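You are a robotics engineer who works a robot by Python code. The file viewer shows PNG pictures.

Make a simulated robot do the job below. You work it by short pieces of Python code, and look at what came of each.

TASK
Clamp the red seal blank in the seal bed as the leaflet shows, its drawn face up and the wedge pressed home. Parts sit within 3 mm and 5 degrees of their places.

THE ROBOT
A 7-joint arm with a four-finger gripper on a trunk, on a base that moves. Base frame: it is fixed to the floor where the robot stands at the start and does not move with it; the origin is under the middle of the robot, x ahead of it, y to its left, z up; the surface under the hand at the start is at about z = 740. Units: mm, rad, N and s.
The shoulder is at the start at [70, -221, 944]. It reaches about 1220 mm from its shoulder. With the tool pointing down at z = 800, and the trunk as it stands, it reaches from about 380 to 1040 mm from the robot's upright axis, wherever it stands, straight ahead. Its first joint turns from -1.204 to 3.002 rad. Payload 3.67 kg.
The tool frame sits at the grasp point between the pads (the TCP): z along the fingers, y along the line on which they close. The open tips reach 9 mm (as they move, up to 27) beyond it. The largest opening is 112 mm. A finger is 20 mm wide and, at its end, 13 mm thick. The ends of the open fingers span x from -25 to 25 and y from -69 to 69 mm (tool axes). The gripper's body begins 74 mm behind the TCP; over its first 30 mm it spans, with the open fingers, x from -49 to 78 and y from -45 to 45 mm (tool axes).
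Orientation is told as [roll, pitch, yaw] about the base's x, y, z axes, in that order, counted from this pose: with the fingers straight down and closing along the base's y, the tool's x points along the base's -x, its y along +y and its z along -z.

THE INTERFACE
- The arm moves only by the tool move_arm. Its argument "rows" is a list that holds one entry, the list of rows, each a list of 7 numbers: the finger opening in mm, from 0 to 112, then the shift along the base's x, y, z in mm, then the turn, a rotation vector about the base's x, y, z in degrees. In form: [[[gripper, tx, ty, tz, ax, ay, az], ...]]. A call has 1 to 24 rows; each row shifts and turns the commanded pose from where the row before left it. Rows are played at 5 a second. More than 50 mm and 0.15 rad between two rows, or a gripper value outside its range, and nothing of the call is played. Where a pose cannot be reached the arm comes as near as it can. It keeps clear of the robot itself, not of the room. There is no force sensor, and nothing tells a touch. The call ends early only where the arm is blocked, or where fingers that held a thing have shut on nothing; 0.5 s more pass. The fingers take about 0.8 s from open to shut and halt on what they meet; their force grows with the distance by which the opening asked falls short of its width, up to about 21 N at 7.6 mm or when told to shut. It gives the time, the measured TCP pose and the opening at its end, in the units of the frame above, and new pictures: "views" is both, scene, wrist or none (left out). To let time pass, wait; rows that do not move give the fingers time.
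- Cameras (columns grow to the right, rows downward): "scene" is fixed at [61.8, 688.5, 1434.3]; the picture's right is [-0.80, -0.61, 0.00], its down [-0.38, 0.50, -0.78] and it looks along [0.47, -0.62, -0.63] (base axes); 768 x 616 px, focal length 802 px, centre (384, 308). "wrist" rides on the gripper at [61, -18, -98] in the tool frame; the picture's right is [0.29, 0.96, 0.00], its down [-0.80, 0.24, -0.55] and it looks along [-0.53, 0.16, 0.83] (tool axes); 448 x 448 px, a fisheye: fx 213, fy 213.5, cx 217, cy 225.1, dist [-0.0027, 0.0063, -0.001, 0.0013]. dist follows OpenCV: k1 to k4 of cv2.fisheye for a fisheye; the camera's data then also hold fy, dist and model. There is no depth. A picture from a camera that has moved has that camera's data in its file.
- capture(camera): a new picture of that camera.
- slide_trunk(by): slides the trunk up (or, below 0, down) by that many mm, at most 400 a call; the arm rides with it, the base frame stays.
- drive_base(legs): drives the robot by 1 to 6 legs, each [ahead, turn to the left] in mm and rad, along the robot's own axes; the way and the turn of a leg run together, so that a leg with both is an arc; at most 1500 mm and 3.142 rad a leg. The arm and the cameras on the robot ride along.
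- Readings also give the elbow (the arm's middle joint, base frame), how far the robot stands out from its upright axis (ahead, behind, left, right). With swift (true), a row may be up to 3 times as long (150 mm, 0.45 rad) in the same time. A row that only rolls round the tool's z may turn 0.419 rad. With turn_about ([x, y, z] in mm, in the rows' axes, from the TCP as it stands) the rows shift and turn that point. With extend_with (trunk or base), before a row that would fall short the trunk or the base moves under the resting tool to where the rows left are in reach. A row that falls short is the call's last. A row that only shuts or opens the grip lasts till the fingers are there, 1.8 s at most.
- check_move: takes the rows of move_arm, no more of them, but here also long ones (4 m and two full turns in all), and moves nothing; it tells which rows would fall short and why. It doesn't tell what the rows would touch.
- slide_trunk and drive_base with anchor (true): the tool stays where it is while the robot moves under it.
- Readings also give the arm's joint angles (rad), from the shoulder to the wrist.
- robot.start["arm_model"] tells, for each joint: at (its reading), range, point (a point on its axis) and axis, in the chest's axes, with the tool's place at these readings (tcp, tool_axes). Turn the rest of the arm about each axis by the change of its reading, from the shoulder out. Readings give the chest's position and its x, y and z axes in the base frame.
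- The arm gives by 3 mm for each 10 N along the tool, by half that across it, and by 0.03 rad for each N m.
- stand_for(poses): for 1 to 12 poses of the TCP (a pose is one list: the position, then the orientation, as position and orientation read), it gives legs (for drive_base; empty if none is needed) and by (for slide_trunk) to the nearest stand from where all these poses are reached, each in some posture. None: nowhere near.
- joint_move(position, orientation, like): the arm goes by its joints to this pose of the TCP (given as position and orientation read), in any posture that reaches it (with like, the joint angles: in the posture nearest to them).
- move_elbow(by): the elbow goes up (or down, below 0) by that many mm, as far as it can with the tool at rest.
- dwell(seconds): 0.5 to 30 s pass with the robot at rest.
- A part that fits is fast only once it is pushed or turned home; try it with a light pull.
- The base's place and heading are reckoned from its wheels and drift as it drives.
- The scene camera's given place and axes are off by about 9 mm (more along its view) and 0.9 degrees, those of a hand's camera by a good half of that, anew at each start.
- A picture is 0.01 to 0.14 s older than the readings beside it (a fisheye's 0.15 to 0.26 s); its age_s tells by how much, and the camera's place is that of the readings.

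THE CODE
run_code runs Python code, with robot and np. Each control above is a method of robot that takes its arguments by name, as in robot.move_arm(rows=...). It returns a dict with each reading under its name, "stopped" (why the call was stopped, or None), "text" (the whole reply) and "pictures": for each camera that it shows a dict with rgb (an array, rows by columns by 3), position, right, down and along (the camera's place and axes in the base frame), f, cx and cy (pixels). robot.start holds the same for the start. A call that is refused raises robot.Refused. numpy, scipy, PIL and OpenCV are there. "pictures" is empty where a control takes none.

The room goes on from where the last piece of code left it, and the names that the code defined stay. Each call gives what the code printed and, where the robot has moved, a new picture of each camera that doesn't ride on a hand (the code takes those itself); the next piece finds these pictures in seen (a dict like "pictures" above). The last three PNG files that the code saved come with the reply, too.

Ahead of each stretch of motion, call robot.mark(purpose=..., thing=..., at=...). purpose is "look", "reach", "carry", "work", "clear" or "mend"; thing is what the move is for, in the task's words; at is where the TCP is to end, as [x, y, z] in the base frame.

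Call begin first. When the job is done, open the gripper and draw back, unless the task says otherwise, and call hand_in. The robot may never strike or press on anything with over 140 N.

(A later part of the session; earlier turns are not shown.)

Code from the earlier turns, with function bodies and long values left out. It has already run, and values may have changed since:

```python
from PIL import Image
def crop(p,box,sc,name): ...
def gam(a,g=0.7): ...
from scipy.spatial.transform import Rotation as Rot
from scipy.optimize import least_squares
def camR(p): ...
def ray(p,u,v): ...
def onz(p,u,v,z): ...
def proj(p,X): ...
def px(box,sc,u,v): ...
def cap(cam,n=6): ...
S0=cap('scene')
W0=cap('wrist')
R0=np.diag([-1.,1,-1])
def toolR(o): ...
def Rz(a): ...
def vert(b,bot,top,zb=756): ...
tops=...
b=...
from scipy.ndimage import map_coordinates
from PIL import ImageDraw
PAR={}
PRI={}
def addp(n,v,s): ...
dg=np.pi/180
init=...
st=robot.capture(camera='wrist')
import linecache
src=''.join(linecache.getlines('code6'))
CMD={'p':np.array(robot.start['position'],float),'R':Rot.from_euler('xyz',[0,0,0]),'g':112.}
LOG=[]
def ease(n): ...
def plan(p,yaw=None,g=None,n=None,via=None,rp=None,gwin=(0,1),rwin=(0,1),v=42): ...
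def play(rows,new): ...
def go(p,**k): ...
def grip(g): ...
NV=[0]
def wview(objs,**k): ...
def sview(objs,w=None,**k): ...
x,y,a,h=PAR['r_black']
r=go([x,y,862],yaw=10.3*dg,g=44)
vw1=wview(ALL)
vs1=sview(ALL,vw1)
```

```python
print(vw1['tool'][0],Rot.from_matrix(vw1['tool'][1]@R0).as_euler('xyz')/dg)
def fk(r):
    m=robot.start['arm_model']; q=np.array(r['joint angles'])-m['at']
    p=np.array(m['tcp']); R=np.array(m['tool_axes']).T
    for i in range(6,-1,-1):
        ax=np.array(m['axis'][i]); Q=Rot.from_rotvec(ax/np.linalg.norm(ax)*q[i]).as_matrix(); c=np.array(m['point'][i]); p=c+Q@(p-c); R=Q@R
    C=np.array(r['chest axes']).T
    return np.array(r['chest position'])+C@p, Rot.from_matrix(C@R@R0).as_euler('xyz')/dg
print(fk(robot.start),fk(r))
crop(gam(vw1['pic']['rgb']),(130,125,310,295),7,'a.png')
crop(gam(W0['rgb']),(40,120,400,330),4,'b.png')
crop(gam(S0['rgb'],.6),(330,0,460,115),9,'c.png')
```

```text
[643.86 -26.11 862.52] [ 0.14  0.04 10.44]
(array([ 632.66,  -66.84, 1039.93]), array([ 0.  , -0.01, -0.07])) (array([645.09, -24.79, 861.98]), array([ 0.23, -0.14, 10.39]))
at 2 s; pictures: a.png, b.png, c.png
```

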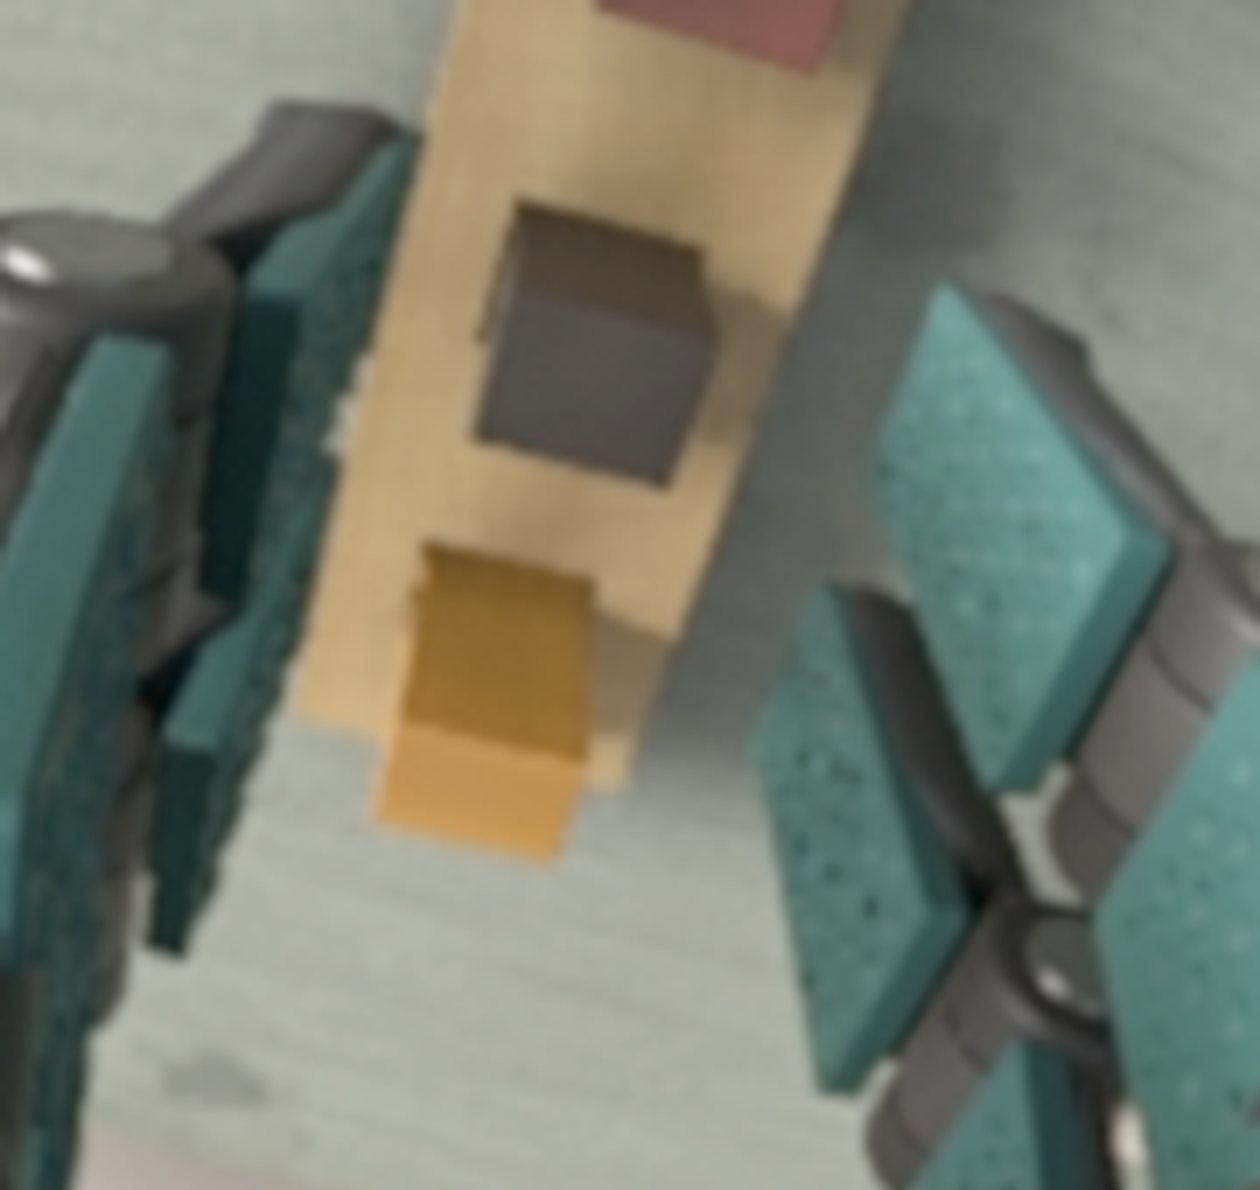

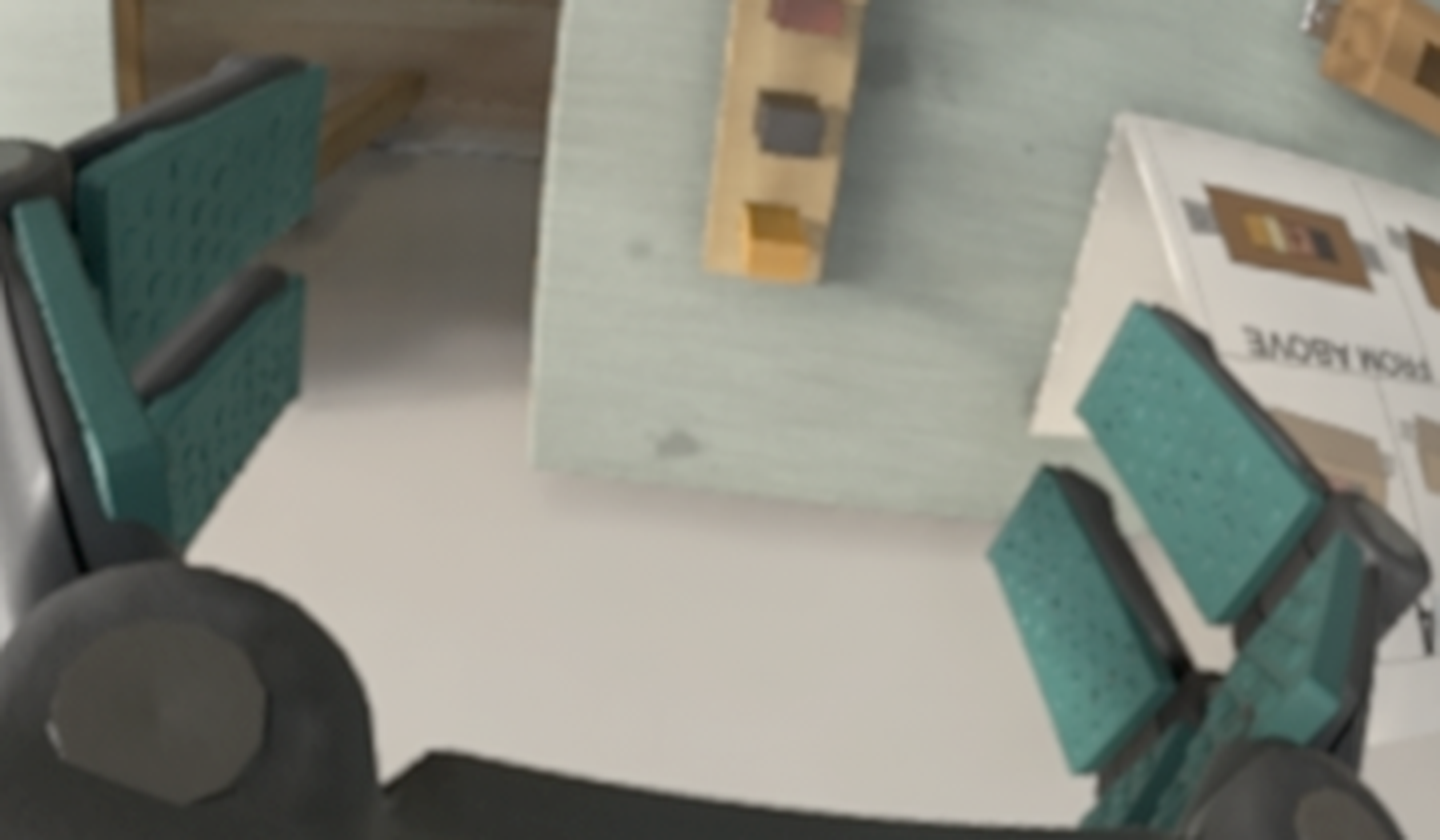

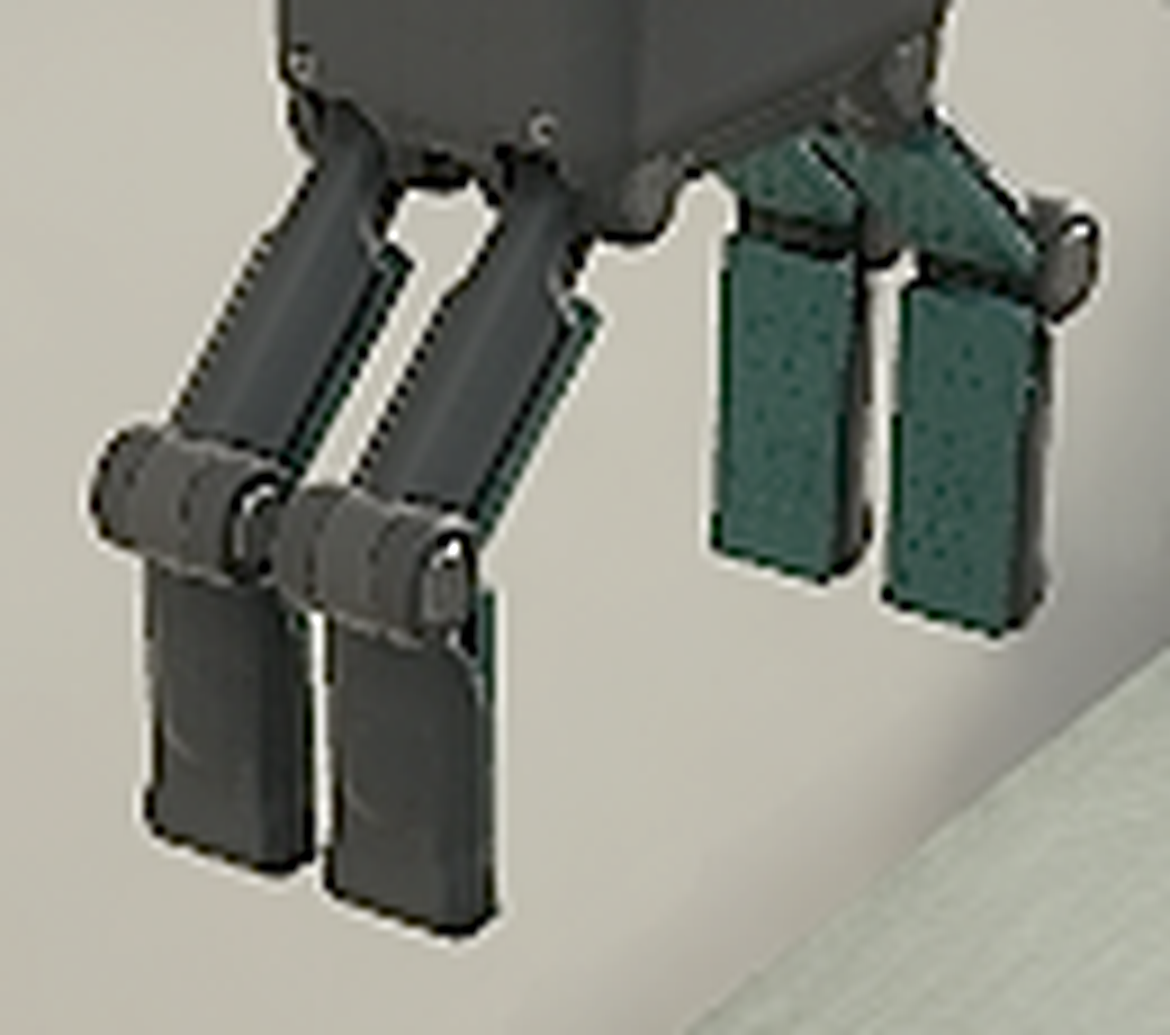

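```python
WM_p=np.array([61.,-18.3,-97.6])
def settool(v,r):
    p,R=toolpose(v['pic']); R2=toolR(r['orientation'])
    Rm=Rot.from_matrix([R,R2]).mean().as_matrix(); pm=(p+np.array(r['position']))/2
    v['tool']=(pm,Rm); v['w']=r['width']
    PRI[v['e']]=(np.zeros(6),np.array([.35]*3+[.0015]*3))
def vcam(v,P):
    p=v['pic']
    if v['kind']=='wrist':
        t,Rt=vtool(v,P); R=Rt@WM_R; o=t+Rt@WM_p; d=P['wc']
    else:
        if '_R' not in v: v['_R']=camR(p)
        R=v['_R']; o=p['position']; d=P['sc']
    return o+R@d[:3],R@Rot.from_rotvec(d[3:]).as_matrix()
settool(vw0,robot.start); settool(vw1,r)
for s_,w_ in((vs0,vw0),(vs1,vw1)): s_.update(tool=w_['tool'],e=w_['e'],w=w_['w'])
addp('pad',[24.7,4.7,38,0],[.5,.7,4,.5]); addp('tip112',[9],[.7]); addp('tip44',[26],[2])
def F(box,sc,L): return [(sy,ix,base,np.array(px(box,sc,*uv))) for sy,ix,base,uv in L]
vw1['f']=('tip44',F((130,125),7,[(1,2,0,(943,280)),(1,1,0,(868,475)),(1,2,1,(1130,535)),(1,1,1,(993,793)),(1,-1,0,(826,584)),(1,-2,0,(750,748)),(1,-1,1,(932,908)),(1,-2,1,(822,1092)),(-1,2,0,(421,131)),(-1,2,1,(298,295)),(-1,1,1,(243,597)),(-1,-1,1,(217,750)),(-1,-2,1,(184,960))]))
vw0['f']=('tip112',F((40,120),4,[(1,2,0,(1138,303)),(1,1,0,(1075,410)),(1,2,1,(1315,493)),(1,1,1,(1212,622)),(1,-1,0,(1043,466)),(1,-2,0,(987,553)),(1,-1,1,(1162,682)),(1,-2,1,(1070,772)),(-1,2,0,(327,70)),(-1,1,0,(312,212)),(-1,-1,0,(304,279)),(-1,-2,0,(301,395)),(-1,2,1,(103,186))]))
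vs0['f']=('tip112',F((330,0),9,[(-1,-2,0,(712,552)),(-1,-1,0,(822,585)),(-1,1,0,(885,605)),(-1,2,0,(998,640)),(-1,-2,1,(727,232)),(-1,-1,1,(842,262)),(-1,1,1,(905,283)),(-1,2,1,(1022,315))]))
vs1['f']=('tip44',F((300,120),7,[(-1,1,0,(572,688)),(-1,2,0,(660,715)),(-1,1,1,(573,490)),(-1,2,1,(662,513))])); vs1['objs']=[]
vres0=vres
def fres(v,P):
    tn,L=v['f']; xo,xi,Lp,dw=P['pad']; t,R=vtool(v,P)
    X=np.array([[np.sign(ix)*(xo if abs(ix)==2 else xi),sy*(v['w']/2+dw),P[tn][0]-base*Lp] for sy,ix,base,_ in L])
    return vproj(v,P,X@R.T+t)-np.array([l[3] for l in L])
def vres(v,P,pts=False):
    r=vres0(v,P,pts)
    return np.r_[r,fres(v,P).ravel()/.6] if 'f' in v else r
def fingers(v,tip=26.5):
    t,R=v['tool']; U=R@R0; out=[]
    for sy in(1,-1):
        out.append((boxv(50,14,42)+[0,sy*(v['w']/2+7),42-tip])@U.T+t)
        out.append((boxv(56,30,66)+[0,sy*(v['w']/2+15),102-tip])@U.T+t)
    if v['kind']=='scene': out.append((boxv(130,92,200)+[-15,0,274])@U.T+t)
    else: out.append((boxv(70,92,40)+[0,0,114])@U.T+t)
    return out
yy,xx=np.mgrid[:448,:448]; MASK=np.hypot(xx-217,yy-225)>228
vw1['occ']=fingers(vw1); vw1['mask']=MASK
SK={('r_'+n,e) for n in init for e in(4,5,6,7)}
for v in(vs0,vw0,vw1): v['skip']=SK
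VIEWS=[vs0,vw0,vs1,vw1]
fit(VIEWS); pp()
for v in VIEWS: print(fres(v,PAR).T)
show(vw1,(130,0,330,260),5,'a.png')
```

```text
rms 0.73 [265, 89, 0, 110]
sc [-12.01  -3.96   0.51  -0.2    0.09  -0.47] +- [2.03 2.05 2.84 0.1  0.1  0.07]
wc [-0.34  5.61  7.51  0.22  0.28  0.55] +- [0.2  0.41 0.64 0.09 0.1  0.07]
zt [740.39] +- [1.02]
rack [577.32 -37.41  10.33 310.57  55.48  19.58] +- [0.46 0.35 0.11 0.89 0.23 0.24]
bed [484.9  305.17 -82.53 124.87  59.82  45.73] +- [0.85 1.14 0.12 0.38 0.21 0.25]
slot [-35.81  35.44  25.76   0.  ] +- [0.22 0.23 0.17 0.01]
r_wedge [703.95 -13.77  10.19  63.52] +- [0.49 0.4  0.7  0.4 ]
d_wedge [16.89 24.54] +- [0.29 0.41]
r_black [651.24 -23.42  10.39  55.72] +- [0.41 0.39 0.62 0.38]
d_black [19.51 24.33] +- [0.17 0.49]
r_brown [602.06 -32.58   9.6   55.64] +- [0.39 0.35 0.66 0.44]
d_brown [16.15 23.64] +- [0.22 0.33]
r_red [552.88 -42.09  10.89  69.38] +- [0.41 0.38 0.4  0.36]
d_red [24.28 25.43] +- [0.14 0.41]
r_pale [503.36 -50.35  10.56  55.92] +- [0.5  0.46 0.64 0.41]
d_pale [12.21 23.99] +- [0.23 0.56]
r_grey [454.31 -59.98  10.7   69.6 ] +- [0.59 0.53 0.59 0.43]
d_grey [24.82 25.32] +- [0.21 0.49]
taper [0.13] +- [0.01]
e_0 [ 0.25  0.11  0.08  0.04 -0.17  0.04] +- [0.29 0.29 0.33 0.06 0.07 0.06]
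e_1 [-0.31 -0.15 -0.09 -0.07  0.03 -0.02] +- [0.29 0.29 0.32 0.07 0.07 0.06]
pad [24.98  5.4  46.39  2.15] +- [0.12 0.1  0.24 0.14]
tip112 [8.9] +- [0.64]
tip44 [27.24] +- [0.68]
[[ 0.16  0.29  0.2   0.34 -0.47 -0.52 -0.4  -0.31]
 [ 0.17  0.25  0.12  0.08 -0.09  0.1  -0.26 -0.18]]
[[-0.28  0.73 -1.89 -0.87  0.82  1.22 -1.21  0.67 -1.35 -1.4  -0.63 -0.92  1.16]
 [-1.09 -0.67  0.45  0.9  -0.97 -0.38  1.11  1.51 -0.5  -1.12 -0.3  -0.81 -0.22]]
[[ 0.36  0.48  0.42  0.74]
 [ 0.5   0.25 -0.45 -0.22]]
[[ 1.57  1.03 -1.42 -0.58  1.15  2.1  -1.22 -0.4  -1.68  1.58  0.59  0.73  0.72]
 [ 0.66  0.71 -1.11 -0.91 -0.6  -0.47  0.12  0.38 -0.66  0.67  1.53  0.16  0.91]]
at 2 s; pictures: a.png
```

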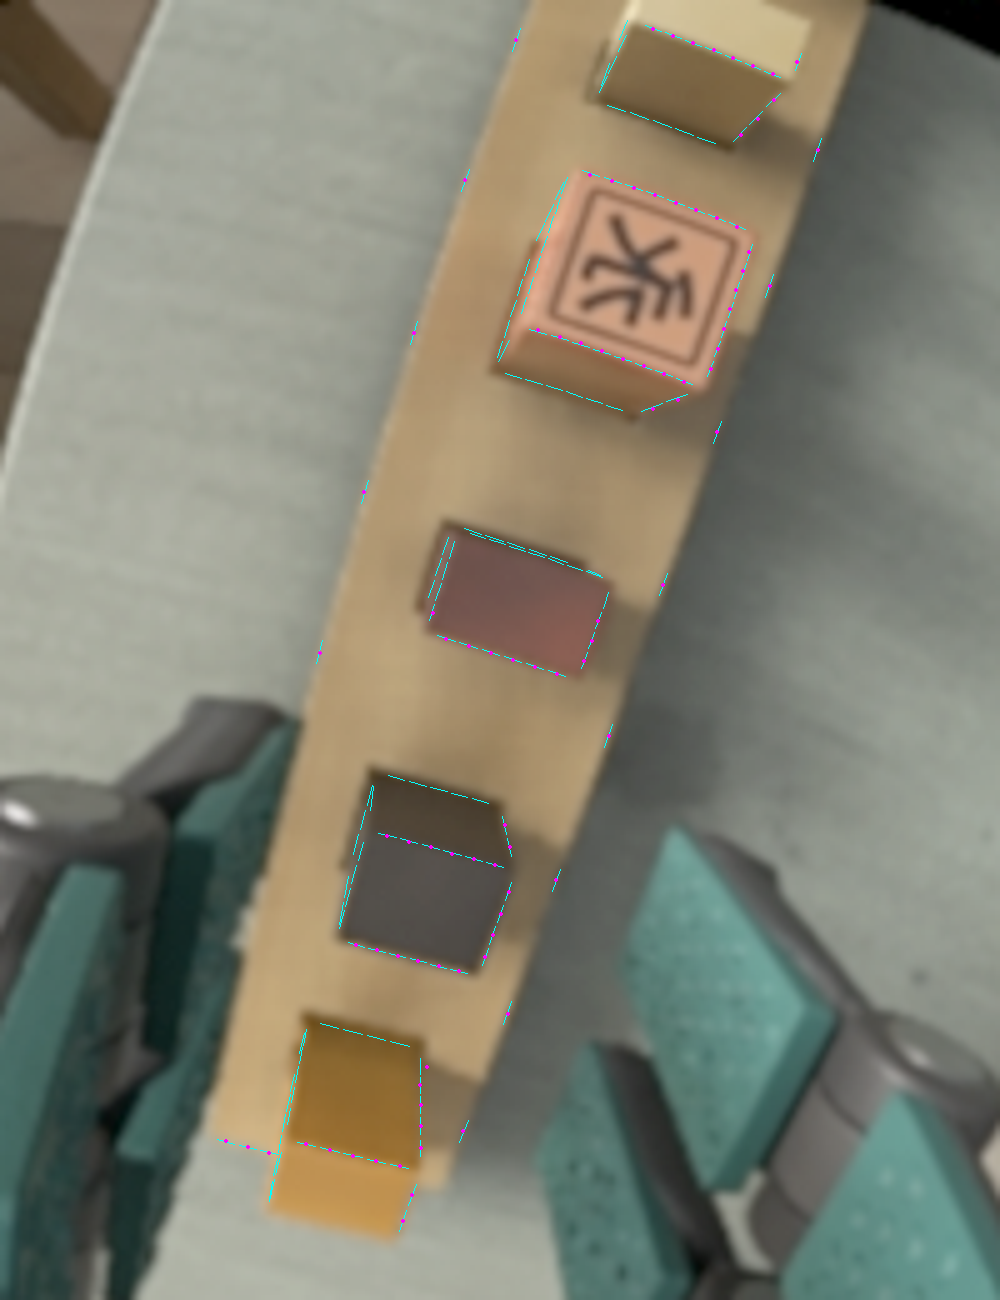

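```python
addp('pad',[24.9,5.2,45,0],[.5,.7,6,.01]); addp('tip112',[9,0,0],[1,1.5,3]); addp('tip44',[26,0,0],[2,1.5,3])
def fres(v,P):
    tn,L=v['f']; xo,xi,Lp,dw=P['pad']; t,R=vtool(v,P)
    X=np.array([[np.sign(ix)*(xo if abs(ix)==2 else xi),sy*(v['w']/2+P[tn][1+base]),P[tn][0]-base*Lp] for sy,ix,base,_ in L])
    return vproj(v,P,X@R.T+t)-np.array([l[3] for l in L])
fit(VIEWS,rngs=(1.5,1.2)); pp()
for v in VIEWS: print(fres(v,PAR).T)
# slot floor
def tobed(X):
    x,y,a,L,W,H=PAR['bed']; return (np.array(X)-[x,y,PAR['zt'][0]+H])@Rz(a)
def frombed(X):
    x,y,a,L,W,H=PAR['bed']; return np.array(X)@Rz(a).T+[x,y,PAR['zt'][0]+H]
def onbed(v,uv,ax,val):
    q=vpic(v); o=tobed(q['position']); d=ray(q,*uv)@Rz(PAR['bed'][2]); return o+d*(val-o[ax])/d[ax]
for uv in[(410,575),(550,415),(548,390),(582,353),(580,222)]: print(onbed(vs0,px((220,395),7,*uv),1,12.9))
```

```text
rms 0.553 [265, 88, 0, 116]
sc [-9.2  -4.92  2.46 -0.25 -0.07 -0.45] +- [2.08 2.05 3.   0.1  0.11 0.07]
wc [-0.31  4.54  7.9  -0.1   0.23  0.43] +- [0.2  0.53 0.89 0.1  0.1  0.07]
zt [739.86] +- [1.15]
rack [578.04 -37.63  10.4  310.54  55.35  19.59] +- [0.48 0.36 0.11 0.92 0.24 0.24]
bed [485.31 303.99 -82.48 124.72  59.82  45.69] +- [0.88 1.16 0.12 0.39 0.22 0.26]
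slot [-35.72  35.41  25.76   0.  ] +- [0.22 0.23 0.17 0.01]
r_wedge [704.33 -13.87  10.33  63.68] +- [0.5  0.4  0.65 0.4 ]
d_wedge [16.82 24.56] +- [0.2 0.4]
r_black [651.66 -23.55  10.42  55.82] +- [0.42 0.39 0.62 0.38]
d_black [19.51 24.24] +- [0.17 0.49]
r_brown [602.54 -32.82   9.66  55.65] +- [0.41 0.36 0.66 0.44]
d_brown [16.06 23.57] +- [0.22 0.33]
r_red [553.41 -42.38  10.93  69.36] +- [0.46 0.38 0.4  0.37]
d_red [24.18 25.35] +- [0.14 0.41]
r_pale [504.17 -51.08  10.95  55.64] +- [0.56 0.48 0.63 0.41]
d_pale [12.14 24.75] +- [0.24 0.64]
r_grey [455.01 -60.38  10.83  69.46] +- [0.64 0.53 0.59 0.43]
d_grey [24.79 25.26] +- [0.21 0.49]
taper [0.13] +- [0.01]
e_0 [ 0.07  0.21  0.05  0.03 -0.04  0.04] +- [0.29 0.29 0.33 0.06 0.07 0.06]
e_1 [-0.13 -0.24 -0.05 -0.07  0.07 -0.02] +- [0.29 0.29 0.33 0.07 0.07 0.06]
pad [25.05  5.43 44.84  0.  ] +- [0.15 0.1  0.3  0.01]
tip112 [8.82 1.31 3.31] +- [0.85 0.31 0.37]
tip44 [26.8   0.87  2.76] +- [0.87 0.21 0.16]
[[-0.19 -0.02 -0.06  0.14 -0.06 -0.1   0.07  0.19]
 [-0.1  -0.05 -0.19 -0.25  0.31  0.47  0.1   0.14]]
[[-0.61  0.16 -1.37 -0.2   0.11  0.37 -0.52  1.46 -0.27 -0.35  0.4   0.09  0.02]
 [-0.71 -0.18  0.6   0.48 -0.4   0.18  0.52  0.6  -0.03 -0.4   0.56  0.07 -0.88]]
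[[ 0.06  0.22  0.65  1.  ]
 [ 0.43  0.18 -0.24 -0.01]]
[[ 0.35 -0.34 -0.33  0.41 -0.3   0.61 -0.31  0.44  0.55  0.46 -0.39 -0.2  -0.09]
 [ 0.57  0.87 -0.62 -0.82 -0.27 -0.05  0.1   0.06  0.12  0.39  1.   -0.41  0.13]]
[-13.83  12.9  -33.15]
[ 23.54  12.9  -33.77]
[ 23.63  12.9  -27.91]
[ 32.96  12.9  -28.42]
[35.33 12.9  -0.25]
at 2 s; pictures: none, as the robot has not moved
```

```python
CMD['p']=CMD['p']+[-0.3,1.0,0.1]
x,y,a,h=PAR['r_black']; zg=PAR['zt'][0]+h-11+27
robot.mark(purpose='reach',thing='black packer',at=[x,y,zg])
r=go([x,y,zg],via=[[x,y,845]],yaw=10.4*dg,n=4)
r=grip(10)
vw2=wview(ALL,mask=MASK,skip=SK); settool(vw2,r); vw2['occ']=fingers(vw2)
vs2=sview(ALL,vw2)
show(vw2,(100,60,340,300),5,'a.png'); crop(gam(vs2['pic']['rgb'],.6),(310,170,420,290),8,'b.png')
```

```text
t 3.1 pos [651.1, -23.5, 811.0] cmd [651.66 -23.55 811.68] ori [ 0.17 -0.06 10.37] cmd [ 0.   0.  10.4] w 43.6 stopped None
t 4.0 pos [650.0, -24.5, 812.9] cmd [651.66 -23.55 811.68] ori [ 0.17 -0.06 10.37] cmd [ 0.   0.  10.4] w 25.2 stopped None
at 4 s; pictures: scene, a.png, b.png
```

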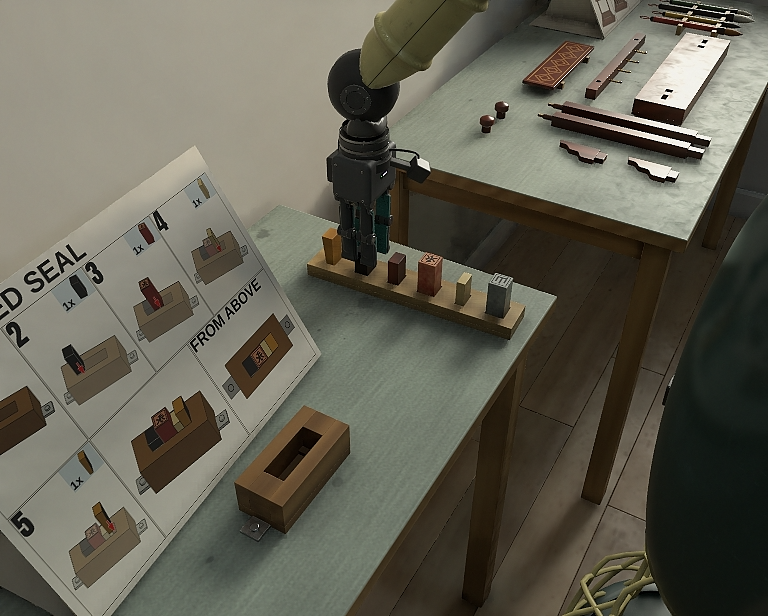

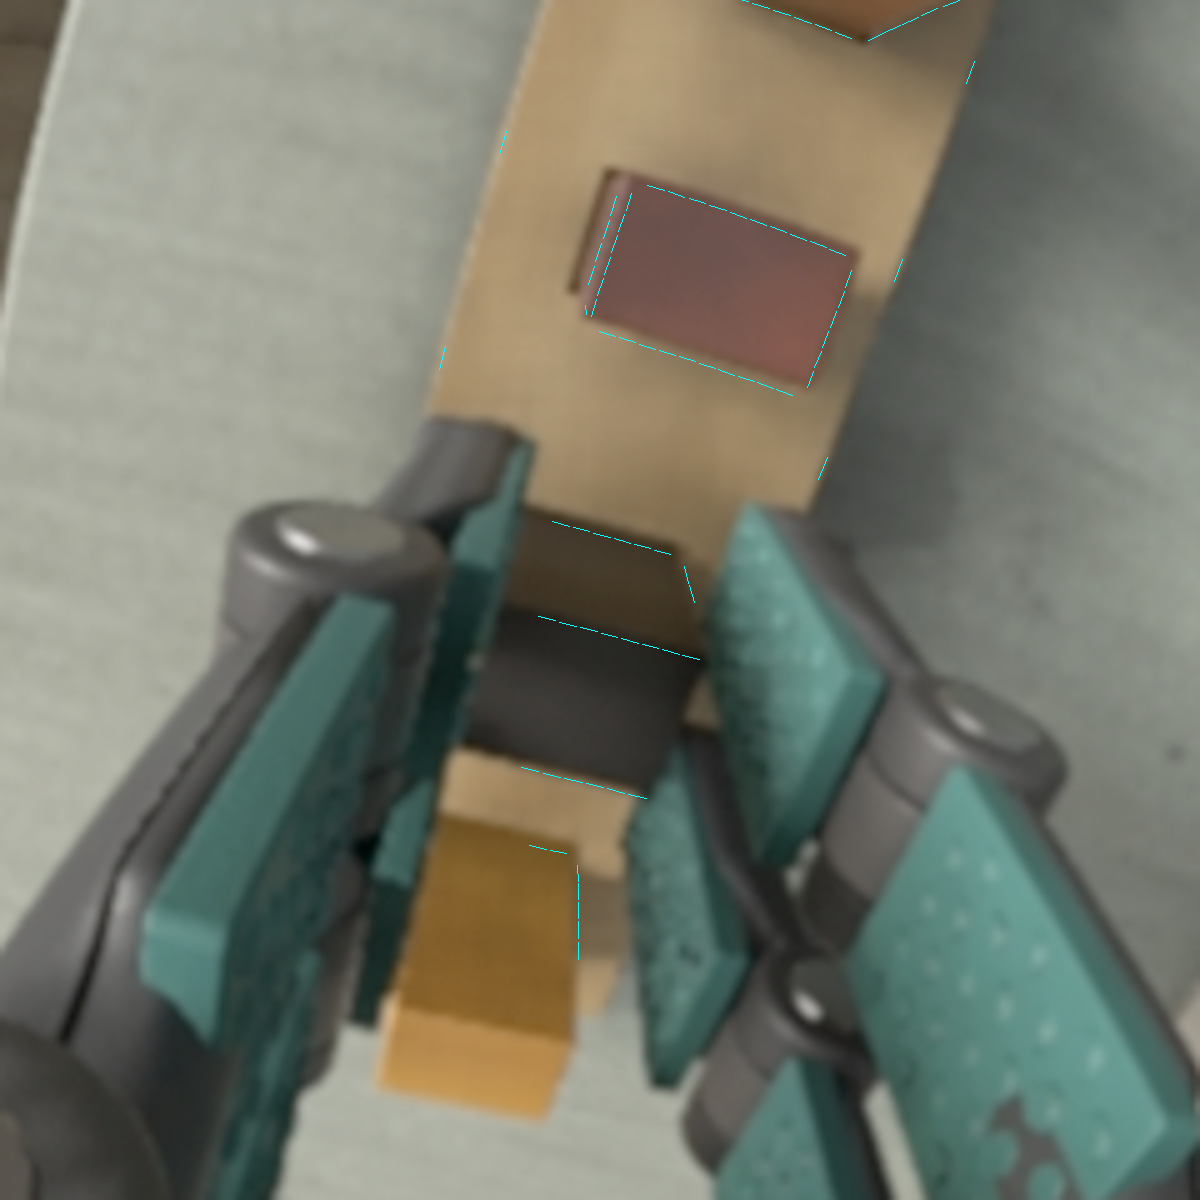

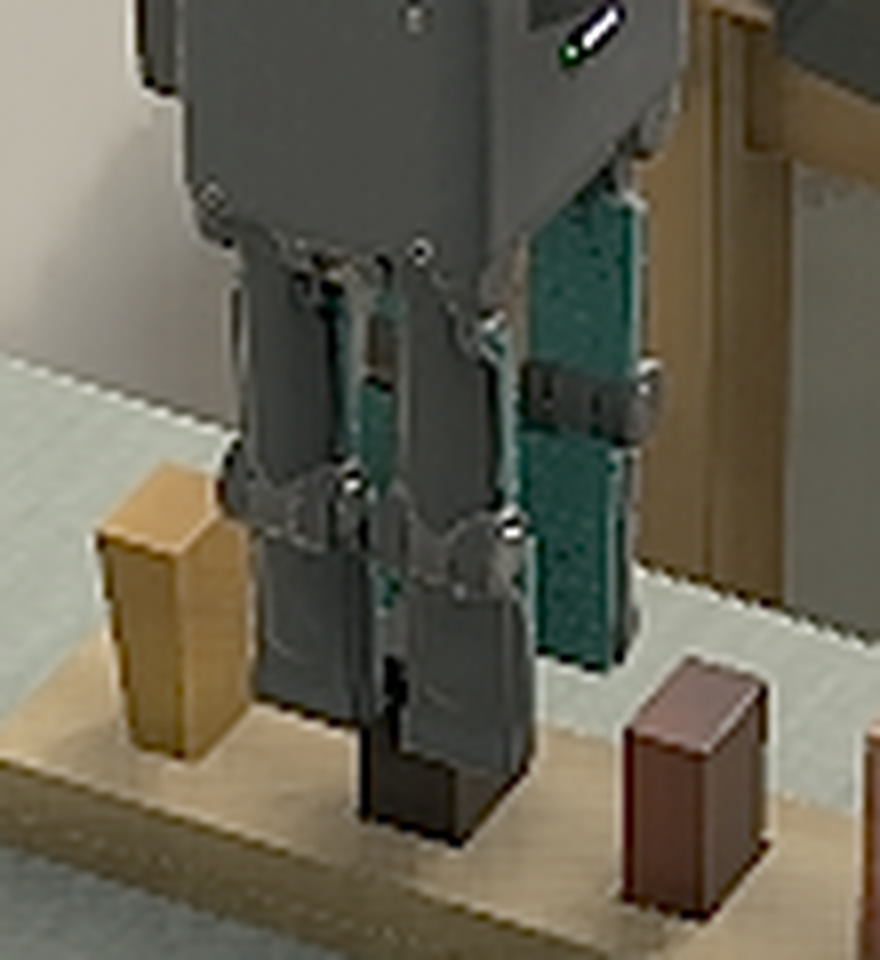

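```python
def settool(v,r):
    p,R=toolpose(v['pic']); R2=toolR(r['orientation'])
    Rm=Rot.from_matrix([R,R2]).mean().as_matrix(); pm=(p+np.array(r['position'])+CMD['p'])/3
    v['tool']=(pm,Rm); v['w']=r['width']; v['cmd']=CMD['p'].copy(); v['cmdR']=CMD['R']
    PRI[v['e']]=(np.zeros(6),np.array([.5]*3+[.0015]*3)); print('cam-tool',p,Rot.from_matrix(R@R0).as_euler('xyz')/dg)
settool(vw2,r); vw2['objs']=[n for n in ALL if n!='r_black']; vw2['occ']=fingers(vw2)+[verts('r_black',PAR)]
VIEWS.append(vw2)
p0=CMD['p'].copy(); T=frombed([-21,0,76]); ya=PAR['bed'][2]
rows1,new1=plan(T,yaw=ya,via=[p0+[0,0,60],p0+[0,0,110],[495,20,925],[T[0],T[1]-40,915]],rwin=(.12,.93),n=22)
print(np.round(rows1,1))
print(robot.check_move(rows=[rows1])['text'])
```

```text
cam-tool [650.08 -24.71 812.45] [ 0.12  0.08 10.3 ]
[[ 10.    0.    0.    2.7   0.    0.   -0. ]
 [ 10.    0.    0.    8.2   0.    0.   -0. ]
 [ 10.    0.    0.   13.6   0.    0.   -0. ]
 [ 10.    0.    0.   19.    0.    0.   -0. ]
 [ 10.    0.    0.   24.5   0.    0.   -0.3]
 [ 10.   -5.2   1.4  28.3   0.    0.   -6.2]
 [ 10.  -31.2   8.7  11.9   0.    0.   -7.2]
 [ 10.  -34.4   9.6   3.2   0.    0.   -7.4]
 [ 10.  -33.1  13.4   0.6   0.    0.   -7.4]
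 [ 10.  -26.   24.5  -0.1   0.    0.   -7.4]
 [ 10.  -17.   31.5  -0.7   0.    0.   -7.4]
 [ 10.   -9.9  34.5  -1.    0.    0.   -7.4]
 [ 10.   -5.   35.5  -1.2   0.    0.   -7.4]
 [ 10.   -2.   35.8  -1.6   0.    0.   -7.4]
 [ 10.   -1.6  35.7  -3.7   0.    0.   -7.4]
 [ 10.   -1.4  34.3  -6.5   0.    0.   -7.2]
 [ 10.   -1.1  28.5  -8.9   0.    0.   -6.2]
 [ 10.   -0.7  22.1 -10.4   0.    0.   -5.1]
 [ 10.   -0.4  15.8 -10.6   0.    0.   -1. ]
 [ 10.   -0.2  10.1  -9.1   0.    0.   -0. ]
 [ 10.   -0.    5.4  -6.1   0.    0.   -0. ]
 [ 10.   -0.    1.7  -2.2   0.    0.   -0. ]]
every row is in reach
at 4 s; pictures: scene
```

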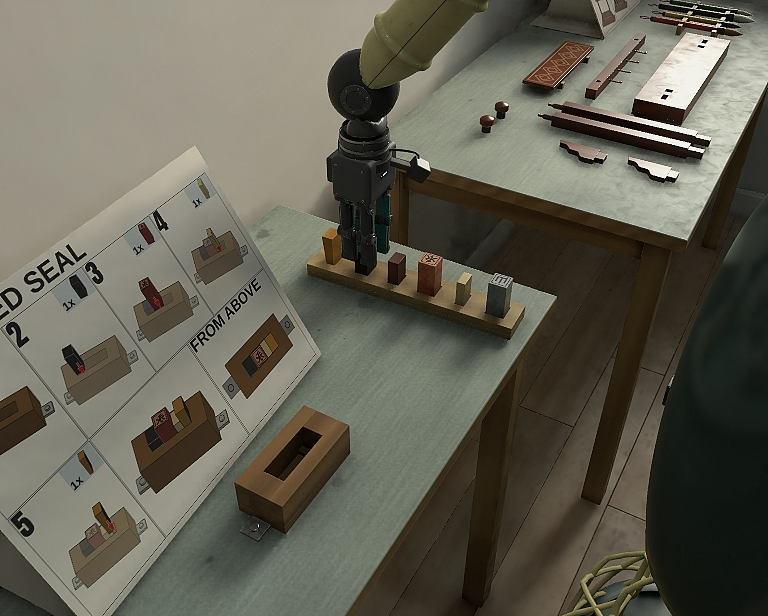

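```python
q=vpic(vs0); A=onz(q,320.3,354.5,740); B=onz(q,114.5,614.5,740); e=(B-A)/np.linalg.norm(B-A)
d=ray(q,194.5,145); Tp=q['position']+d*((A-q['position'])@e)/(d@e); print(A,B,Tp, onz(vpic(vw0),298,228,740))
nrm=np.cross(e,Tp-A); nrm/=np.linalg.norm(nrm); print('clear',(T-A)@nrm,(T+[0,0,-60]-A)@nrm)
if abs((T-A)@nrm)>90:
    robot.mark(purpose='carry',thing='black packer',at=list(frombed([-25.7,0,30])))
    r=play(rows1,new1); print(r['joint angles'],r['elbow'],r['chest position'])
    addp('L_black',[48],[3]); addp('h_black',[0.5,0,-16.5,0,0,0],[1.5,1,1.5,2*dg,2*dg,1*dg])
    O=['bed','slot','h_black']
    vw3=wview(O,mask=MASK); settool(vw3,r); vw3['occ']=fingers(vw3)
    vs3=sview(O,vw3); vs3['w']=vw3['w']; vs3['occ']=fingers(vs3)
    show(vw3,(100,60,340,300),5,'a.png'); show(vs3,(215,350,365,550),6,'b.png',g=.55)
```

```text
[597.41 135.59 740.  ] [512.65 524.59 740.  ] [ 743.38  167.4  1003.28] [784.74 180.77 740.  ]
clear -122.54759067107807 -92.93692570738456
t 10.9 pos [483.6, 325.2, 860.6] cmd [482.56 324.81 861.55] ori [ -0.11   0.17 -82.39] cmd [  0.     0.   -82.48] w 25.2 stopped None
[2.524, -0.239, 1.049, 1.745, -0.524, -0.942, 2.775] [374.6, -67.1, 1338.1] [-0.2, 0.6, 941.2]
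cam-tool [483.3  324.64 859.63] [ -0.06   0.14 -82.27]
at 11 s; pictures: scene, a.png, b.png
```

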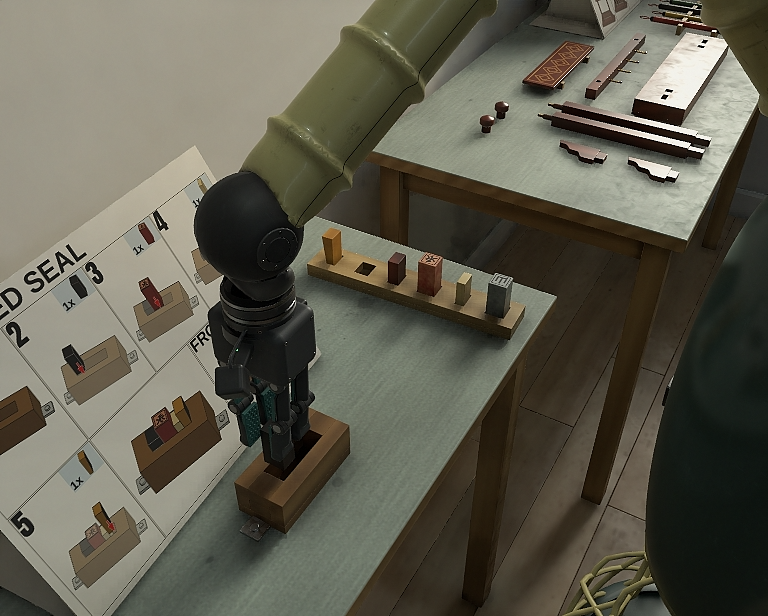

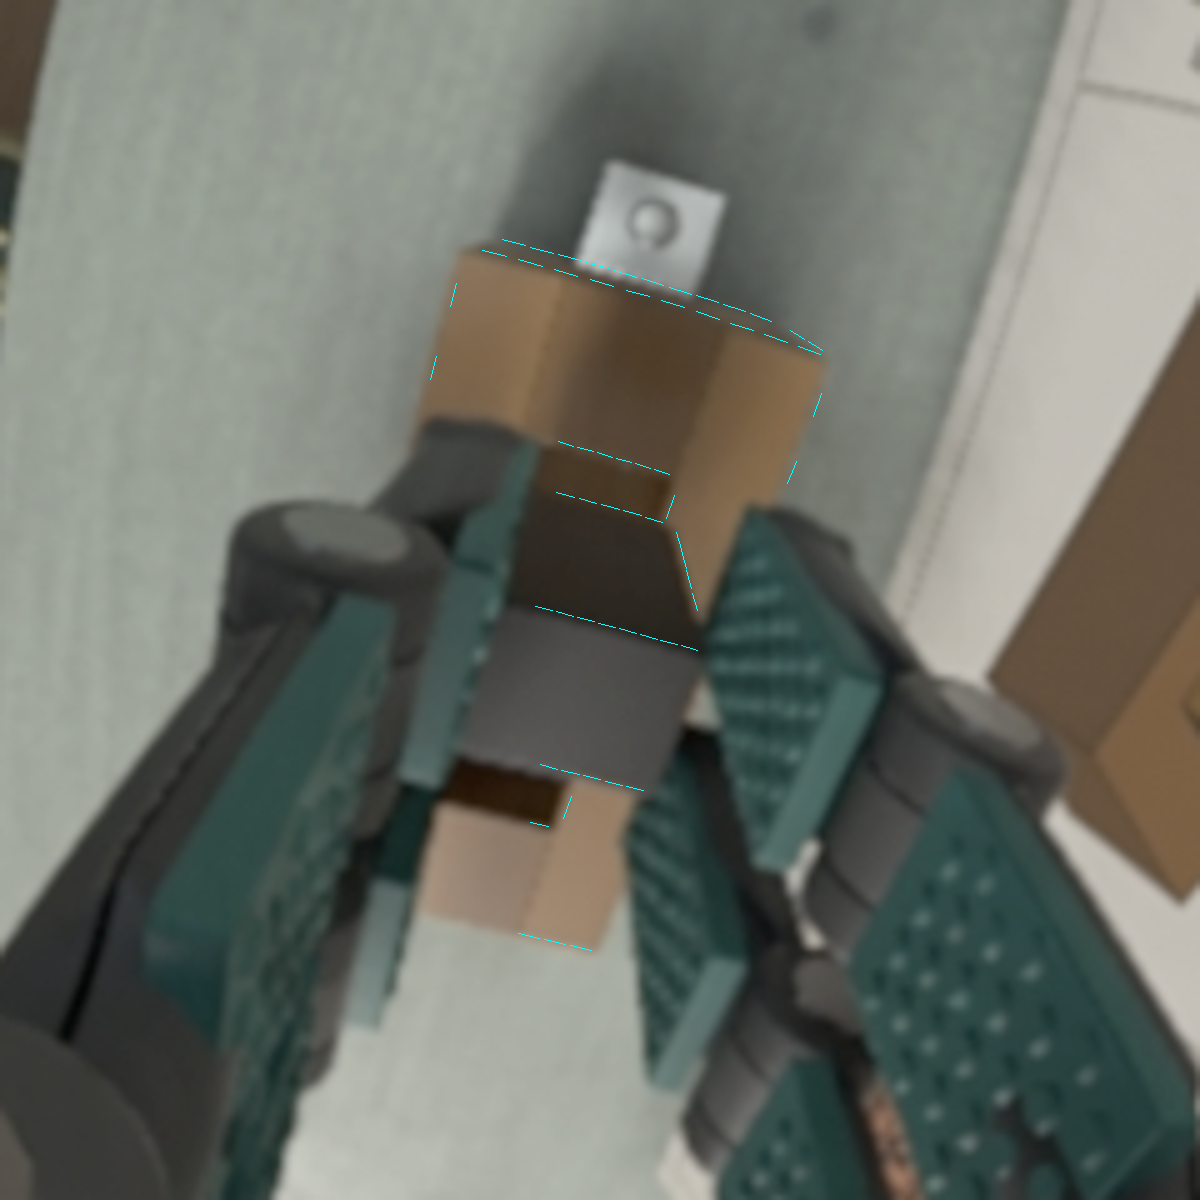

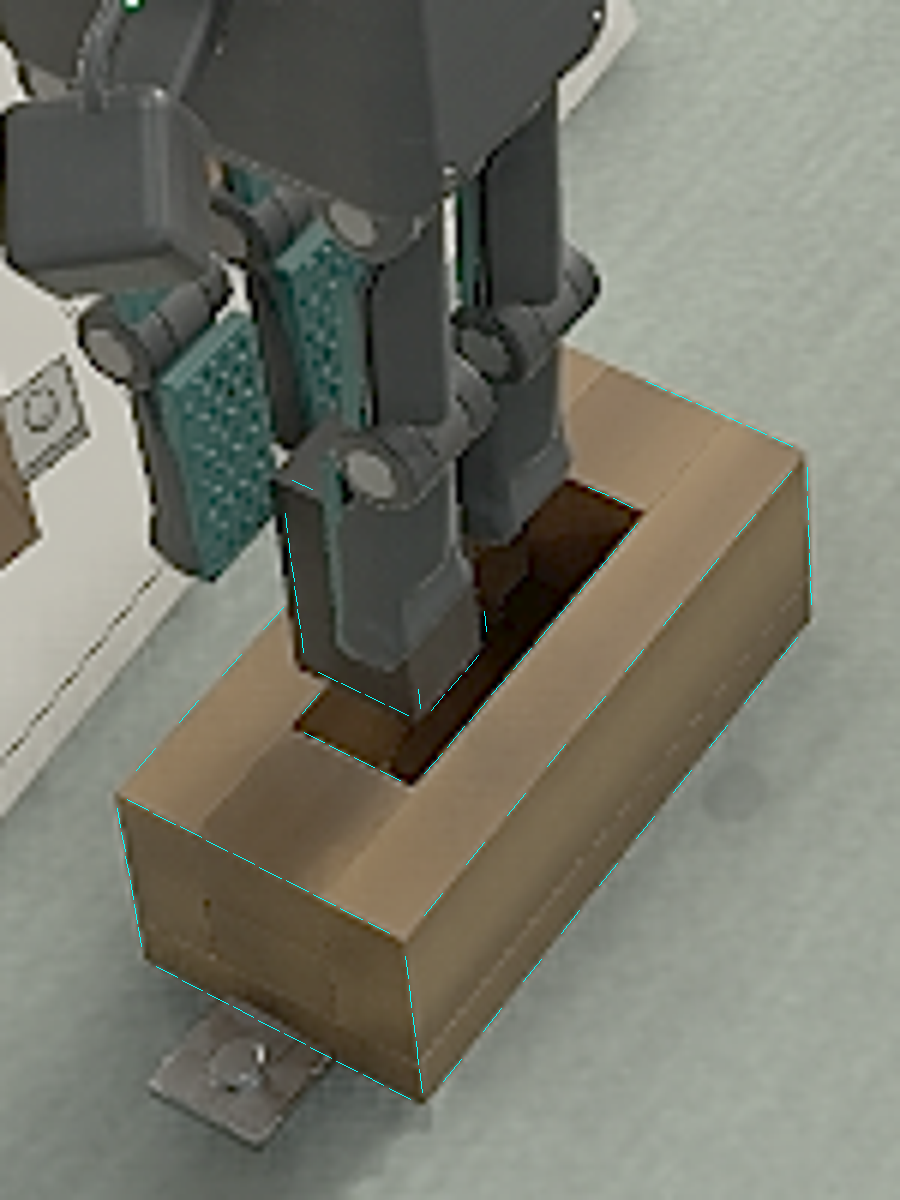

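```python
addp('tip25',[26.5,0,2],[2,1.5,3])
vw3['f']=('tip25',F((100,60),5,[(1,2,0,(750,503)),(1,1,0,(698,640)),(1,2,1,(848,675)),(1,1,1,(756,866)),(1,-1,0,(678,727)),(1,-2,0,(626,843)),(1,-1,1,(717,957)),(1,-2,1,(650,1088)),(-1,2,0,(540,442)),(-1,2,1,(499,572)),(-1,1,1,(437,788)),(-1,-2,1,(379,1030))]))
vs3['f']=('tip25',F((215,350),6,[(1,2,0,(208,584)),(1,2,1,(176,392))]))
VIEWS+= [vw3,vs3]
import time; t0=time.time()
fit(VIEWS,rngs=(2.5,1.5,1.2)); print(time.time()-t0); pp()
def rep(n,v):
    V=tobed(verts(n,PAR,v)); print(n,'top',V[:4].mean(0),'bot',V[4:].mean(0),'yaw',np.degrees(np.arctan2(-(V[3]-V[0])[0],(V[3]-V[0])[1]))); print(V.T); print('tcp',tobed(vtool(v,PAR)[0]),'cmd',tobed(CMD['p'])); return V
V=rep('h_black',vw3)
print(fres(vw3,PAR).T,fres(vs3,PAR).T)
show(vw3,(170,95,280,260),8,'a.png',g=.5); show(vs3,(245,410,335,500),12,'b.png',g=.5)
```

```text
rms 0.596 [266, 90, 0, 115, 62, 56, 97]
19.199269771575928
sc [-4.78 -8.42  2.53 -0.41 -0.29 -0.47] +- [1.38 1.48 1.55 0.08 0.08 0.05]
wc [-0.37  4.4   7.4  -0.22  0.25  0.34] +- [0.15 0.44 0.73 0.08 0.07 0.06]
zt [740.25] +- [0.84]
rack [578.01 -37.94  10.53 310.56  55.39  19.65] +- [0.36 0.27 0.08 0.52 0.17 0.23]
bed [484.82 302.7  -82.4  124.68  59.9   45.82] +- [0.43 0.45 0.08 0.21 0.14 0.19]
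slot [-35.69  35.38  25.79  -0.  ] +- [0.12 0.17 0.13 0.01]
r_wedge [704.24 -13.89  10.46  63.74] +- [0.37 0.31 0.65 0.34]
d_wedge [16.85 24.43] +- [0.19 0.4 ]
r_black [651.57 -23.75  10.65  55.76] +- [0.32 0.29 0.57 0.32]
d_black [19.49 24.41] +- [0.14 0.27]
r_brown [602.43 -33.1   10.28  55.59] +- [0.31 0.28 0.32 0.38]
d_brown [16.09 23.64] +- [0.09 0.27]
r_red [553.14 -42.53  10.54  69.65] +- [0.34 0.31 0.27 0.31]
d_red [24.1  25.07] +- [0.12 0.38]
r_pale [504.02 -51.48  11.    55.71] +- [0.39 0.41 0.62 0.35]
d_pale [12.07 24.74] +- [0.22 0.63]
r_grey [454.82 -60.64  10.84  69.8 ] +- [0.43 0.43 0.59 0.39]
d_grey [24.84 24.78] +- [0.2  0.46]
taper [0.13] +- [0.01]
e_0 [-0.18  0.18  0.11 -0.01 -0.01  0.06] +- [0.28 0.28 0.3  0.06 0.07 0.05]
e_1 [-0.29 -0.31  0.14 -0.12  0.11 -0.03] +- [0.24 0.24 0.25 0.06 0.07 0.05]
pad [25.11  5.48 44.92 -0.  ] +- [0.13 0.09 0.26 0.01]
tip112 [8.75 1.53 3.65] +- [0.72 0.28 0.33]
tip44 [26.74  0.94  2.87] +- [0.74 0.2  0.15]
e_2 [ 0.39  0.22 -0.68  0.08  0.04  0.05] +- [0.25 0.26 0.32 0.07 0.08 0.07]
L_black [47.97] +- [0.79]
h_black [  1.35  -0.   -16.87  -0.22   0.32   0.33] +- [0.36 0.41 0.9  0.69 0.44 0.55]
e_3 [ 0.47  0.01  0.12 -0.08 -0.    0.03] +- [0.42 0.45 0.35 0.08 0.08 0.08]
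tip25 [26.63  0.59  1.81] +- [0.74 0.18 0.12]
h_black top [-20.83   1.73  57.77] bot [-21.17   1.46   9.8 ] yaw 0.43048423970878263
[[-30.49 -11.   -11.18 -30.67 -30.82 -11.33 -11.51 -31.  ]
 [-10.55 -10.4   14.01  13.86 -10.82 -10.67  13.74  13.6 ]
 [ 57.91  57.77  57.64  57.77   9.94   9.8    9.67   9.8 ]]
tcp [-22.16   1.76  74.64] cmd [-22.22   0.69  75.48]
[[ 0.46  0.02 -0.02  0.77 -1.61 -0.43 -0.11 -0.08 -0.99 -0.34  0.6   0.01]
 [ 0.26  1.69 -0.7  -0.5  -0.86  0.08 -0.55  0.34 -0.34 -0.07 -0.5   0.83]] [[ 0.54 -0.05]
 [-0.48 -0.51]]
at 11 s; pictures: a.png, b.png
```

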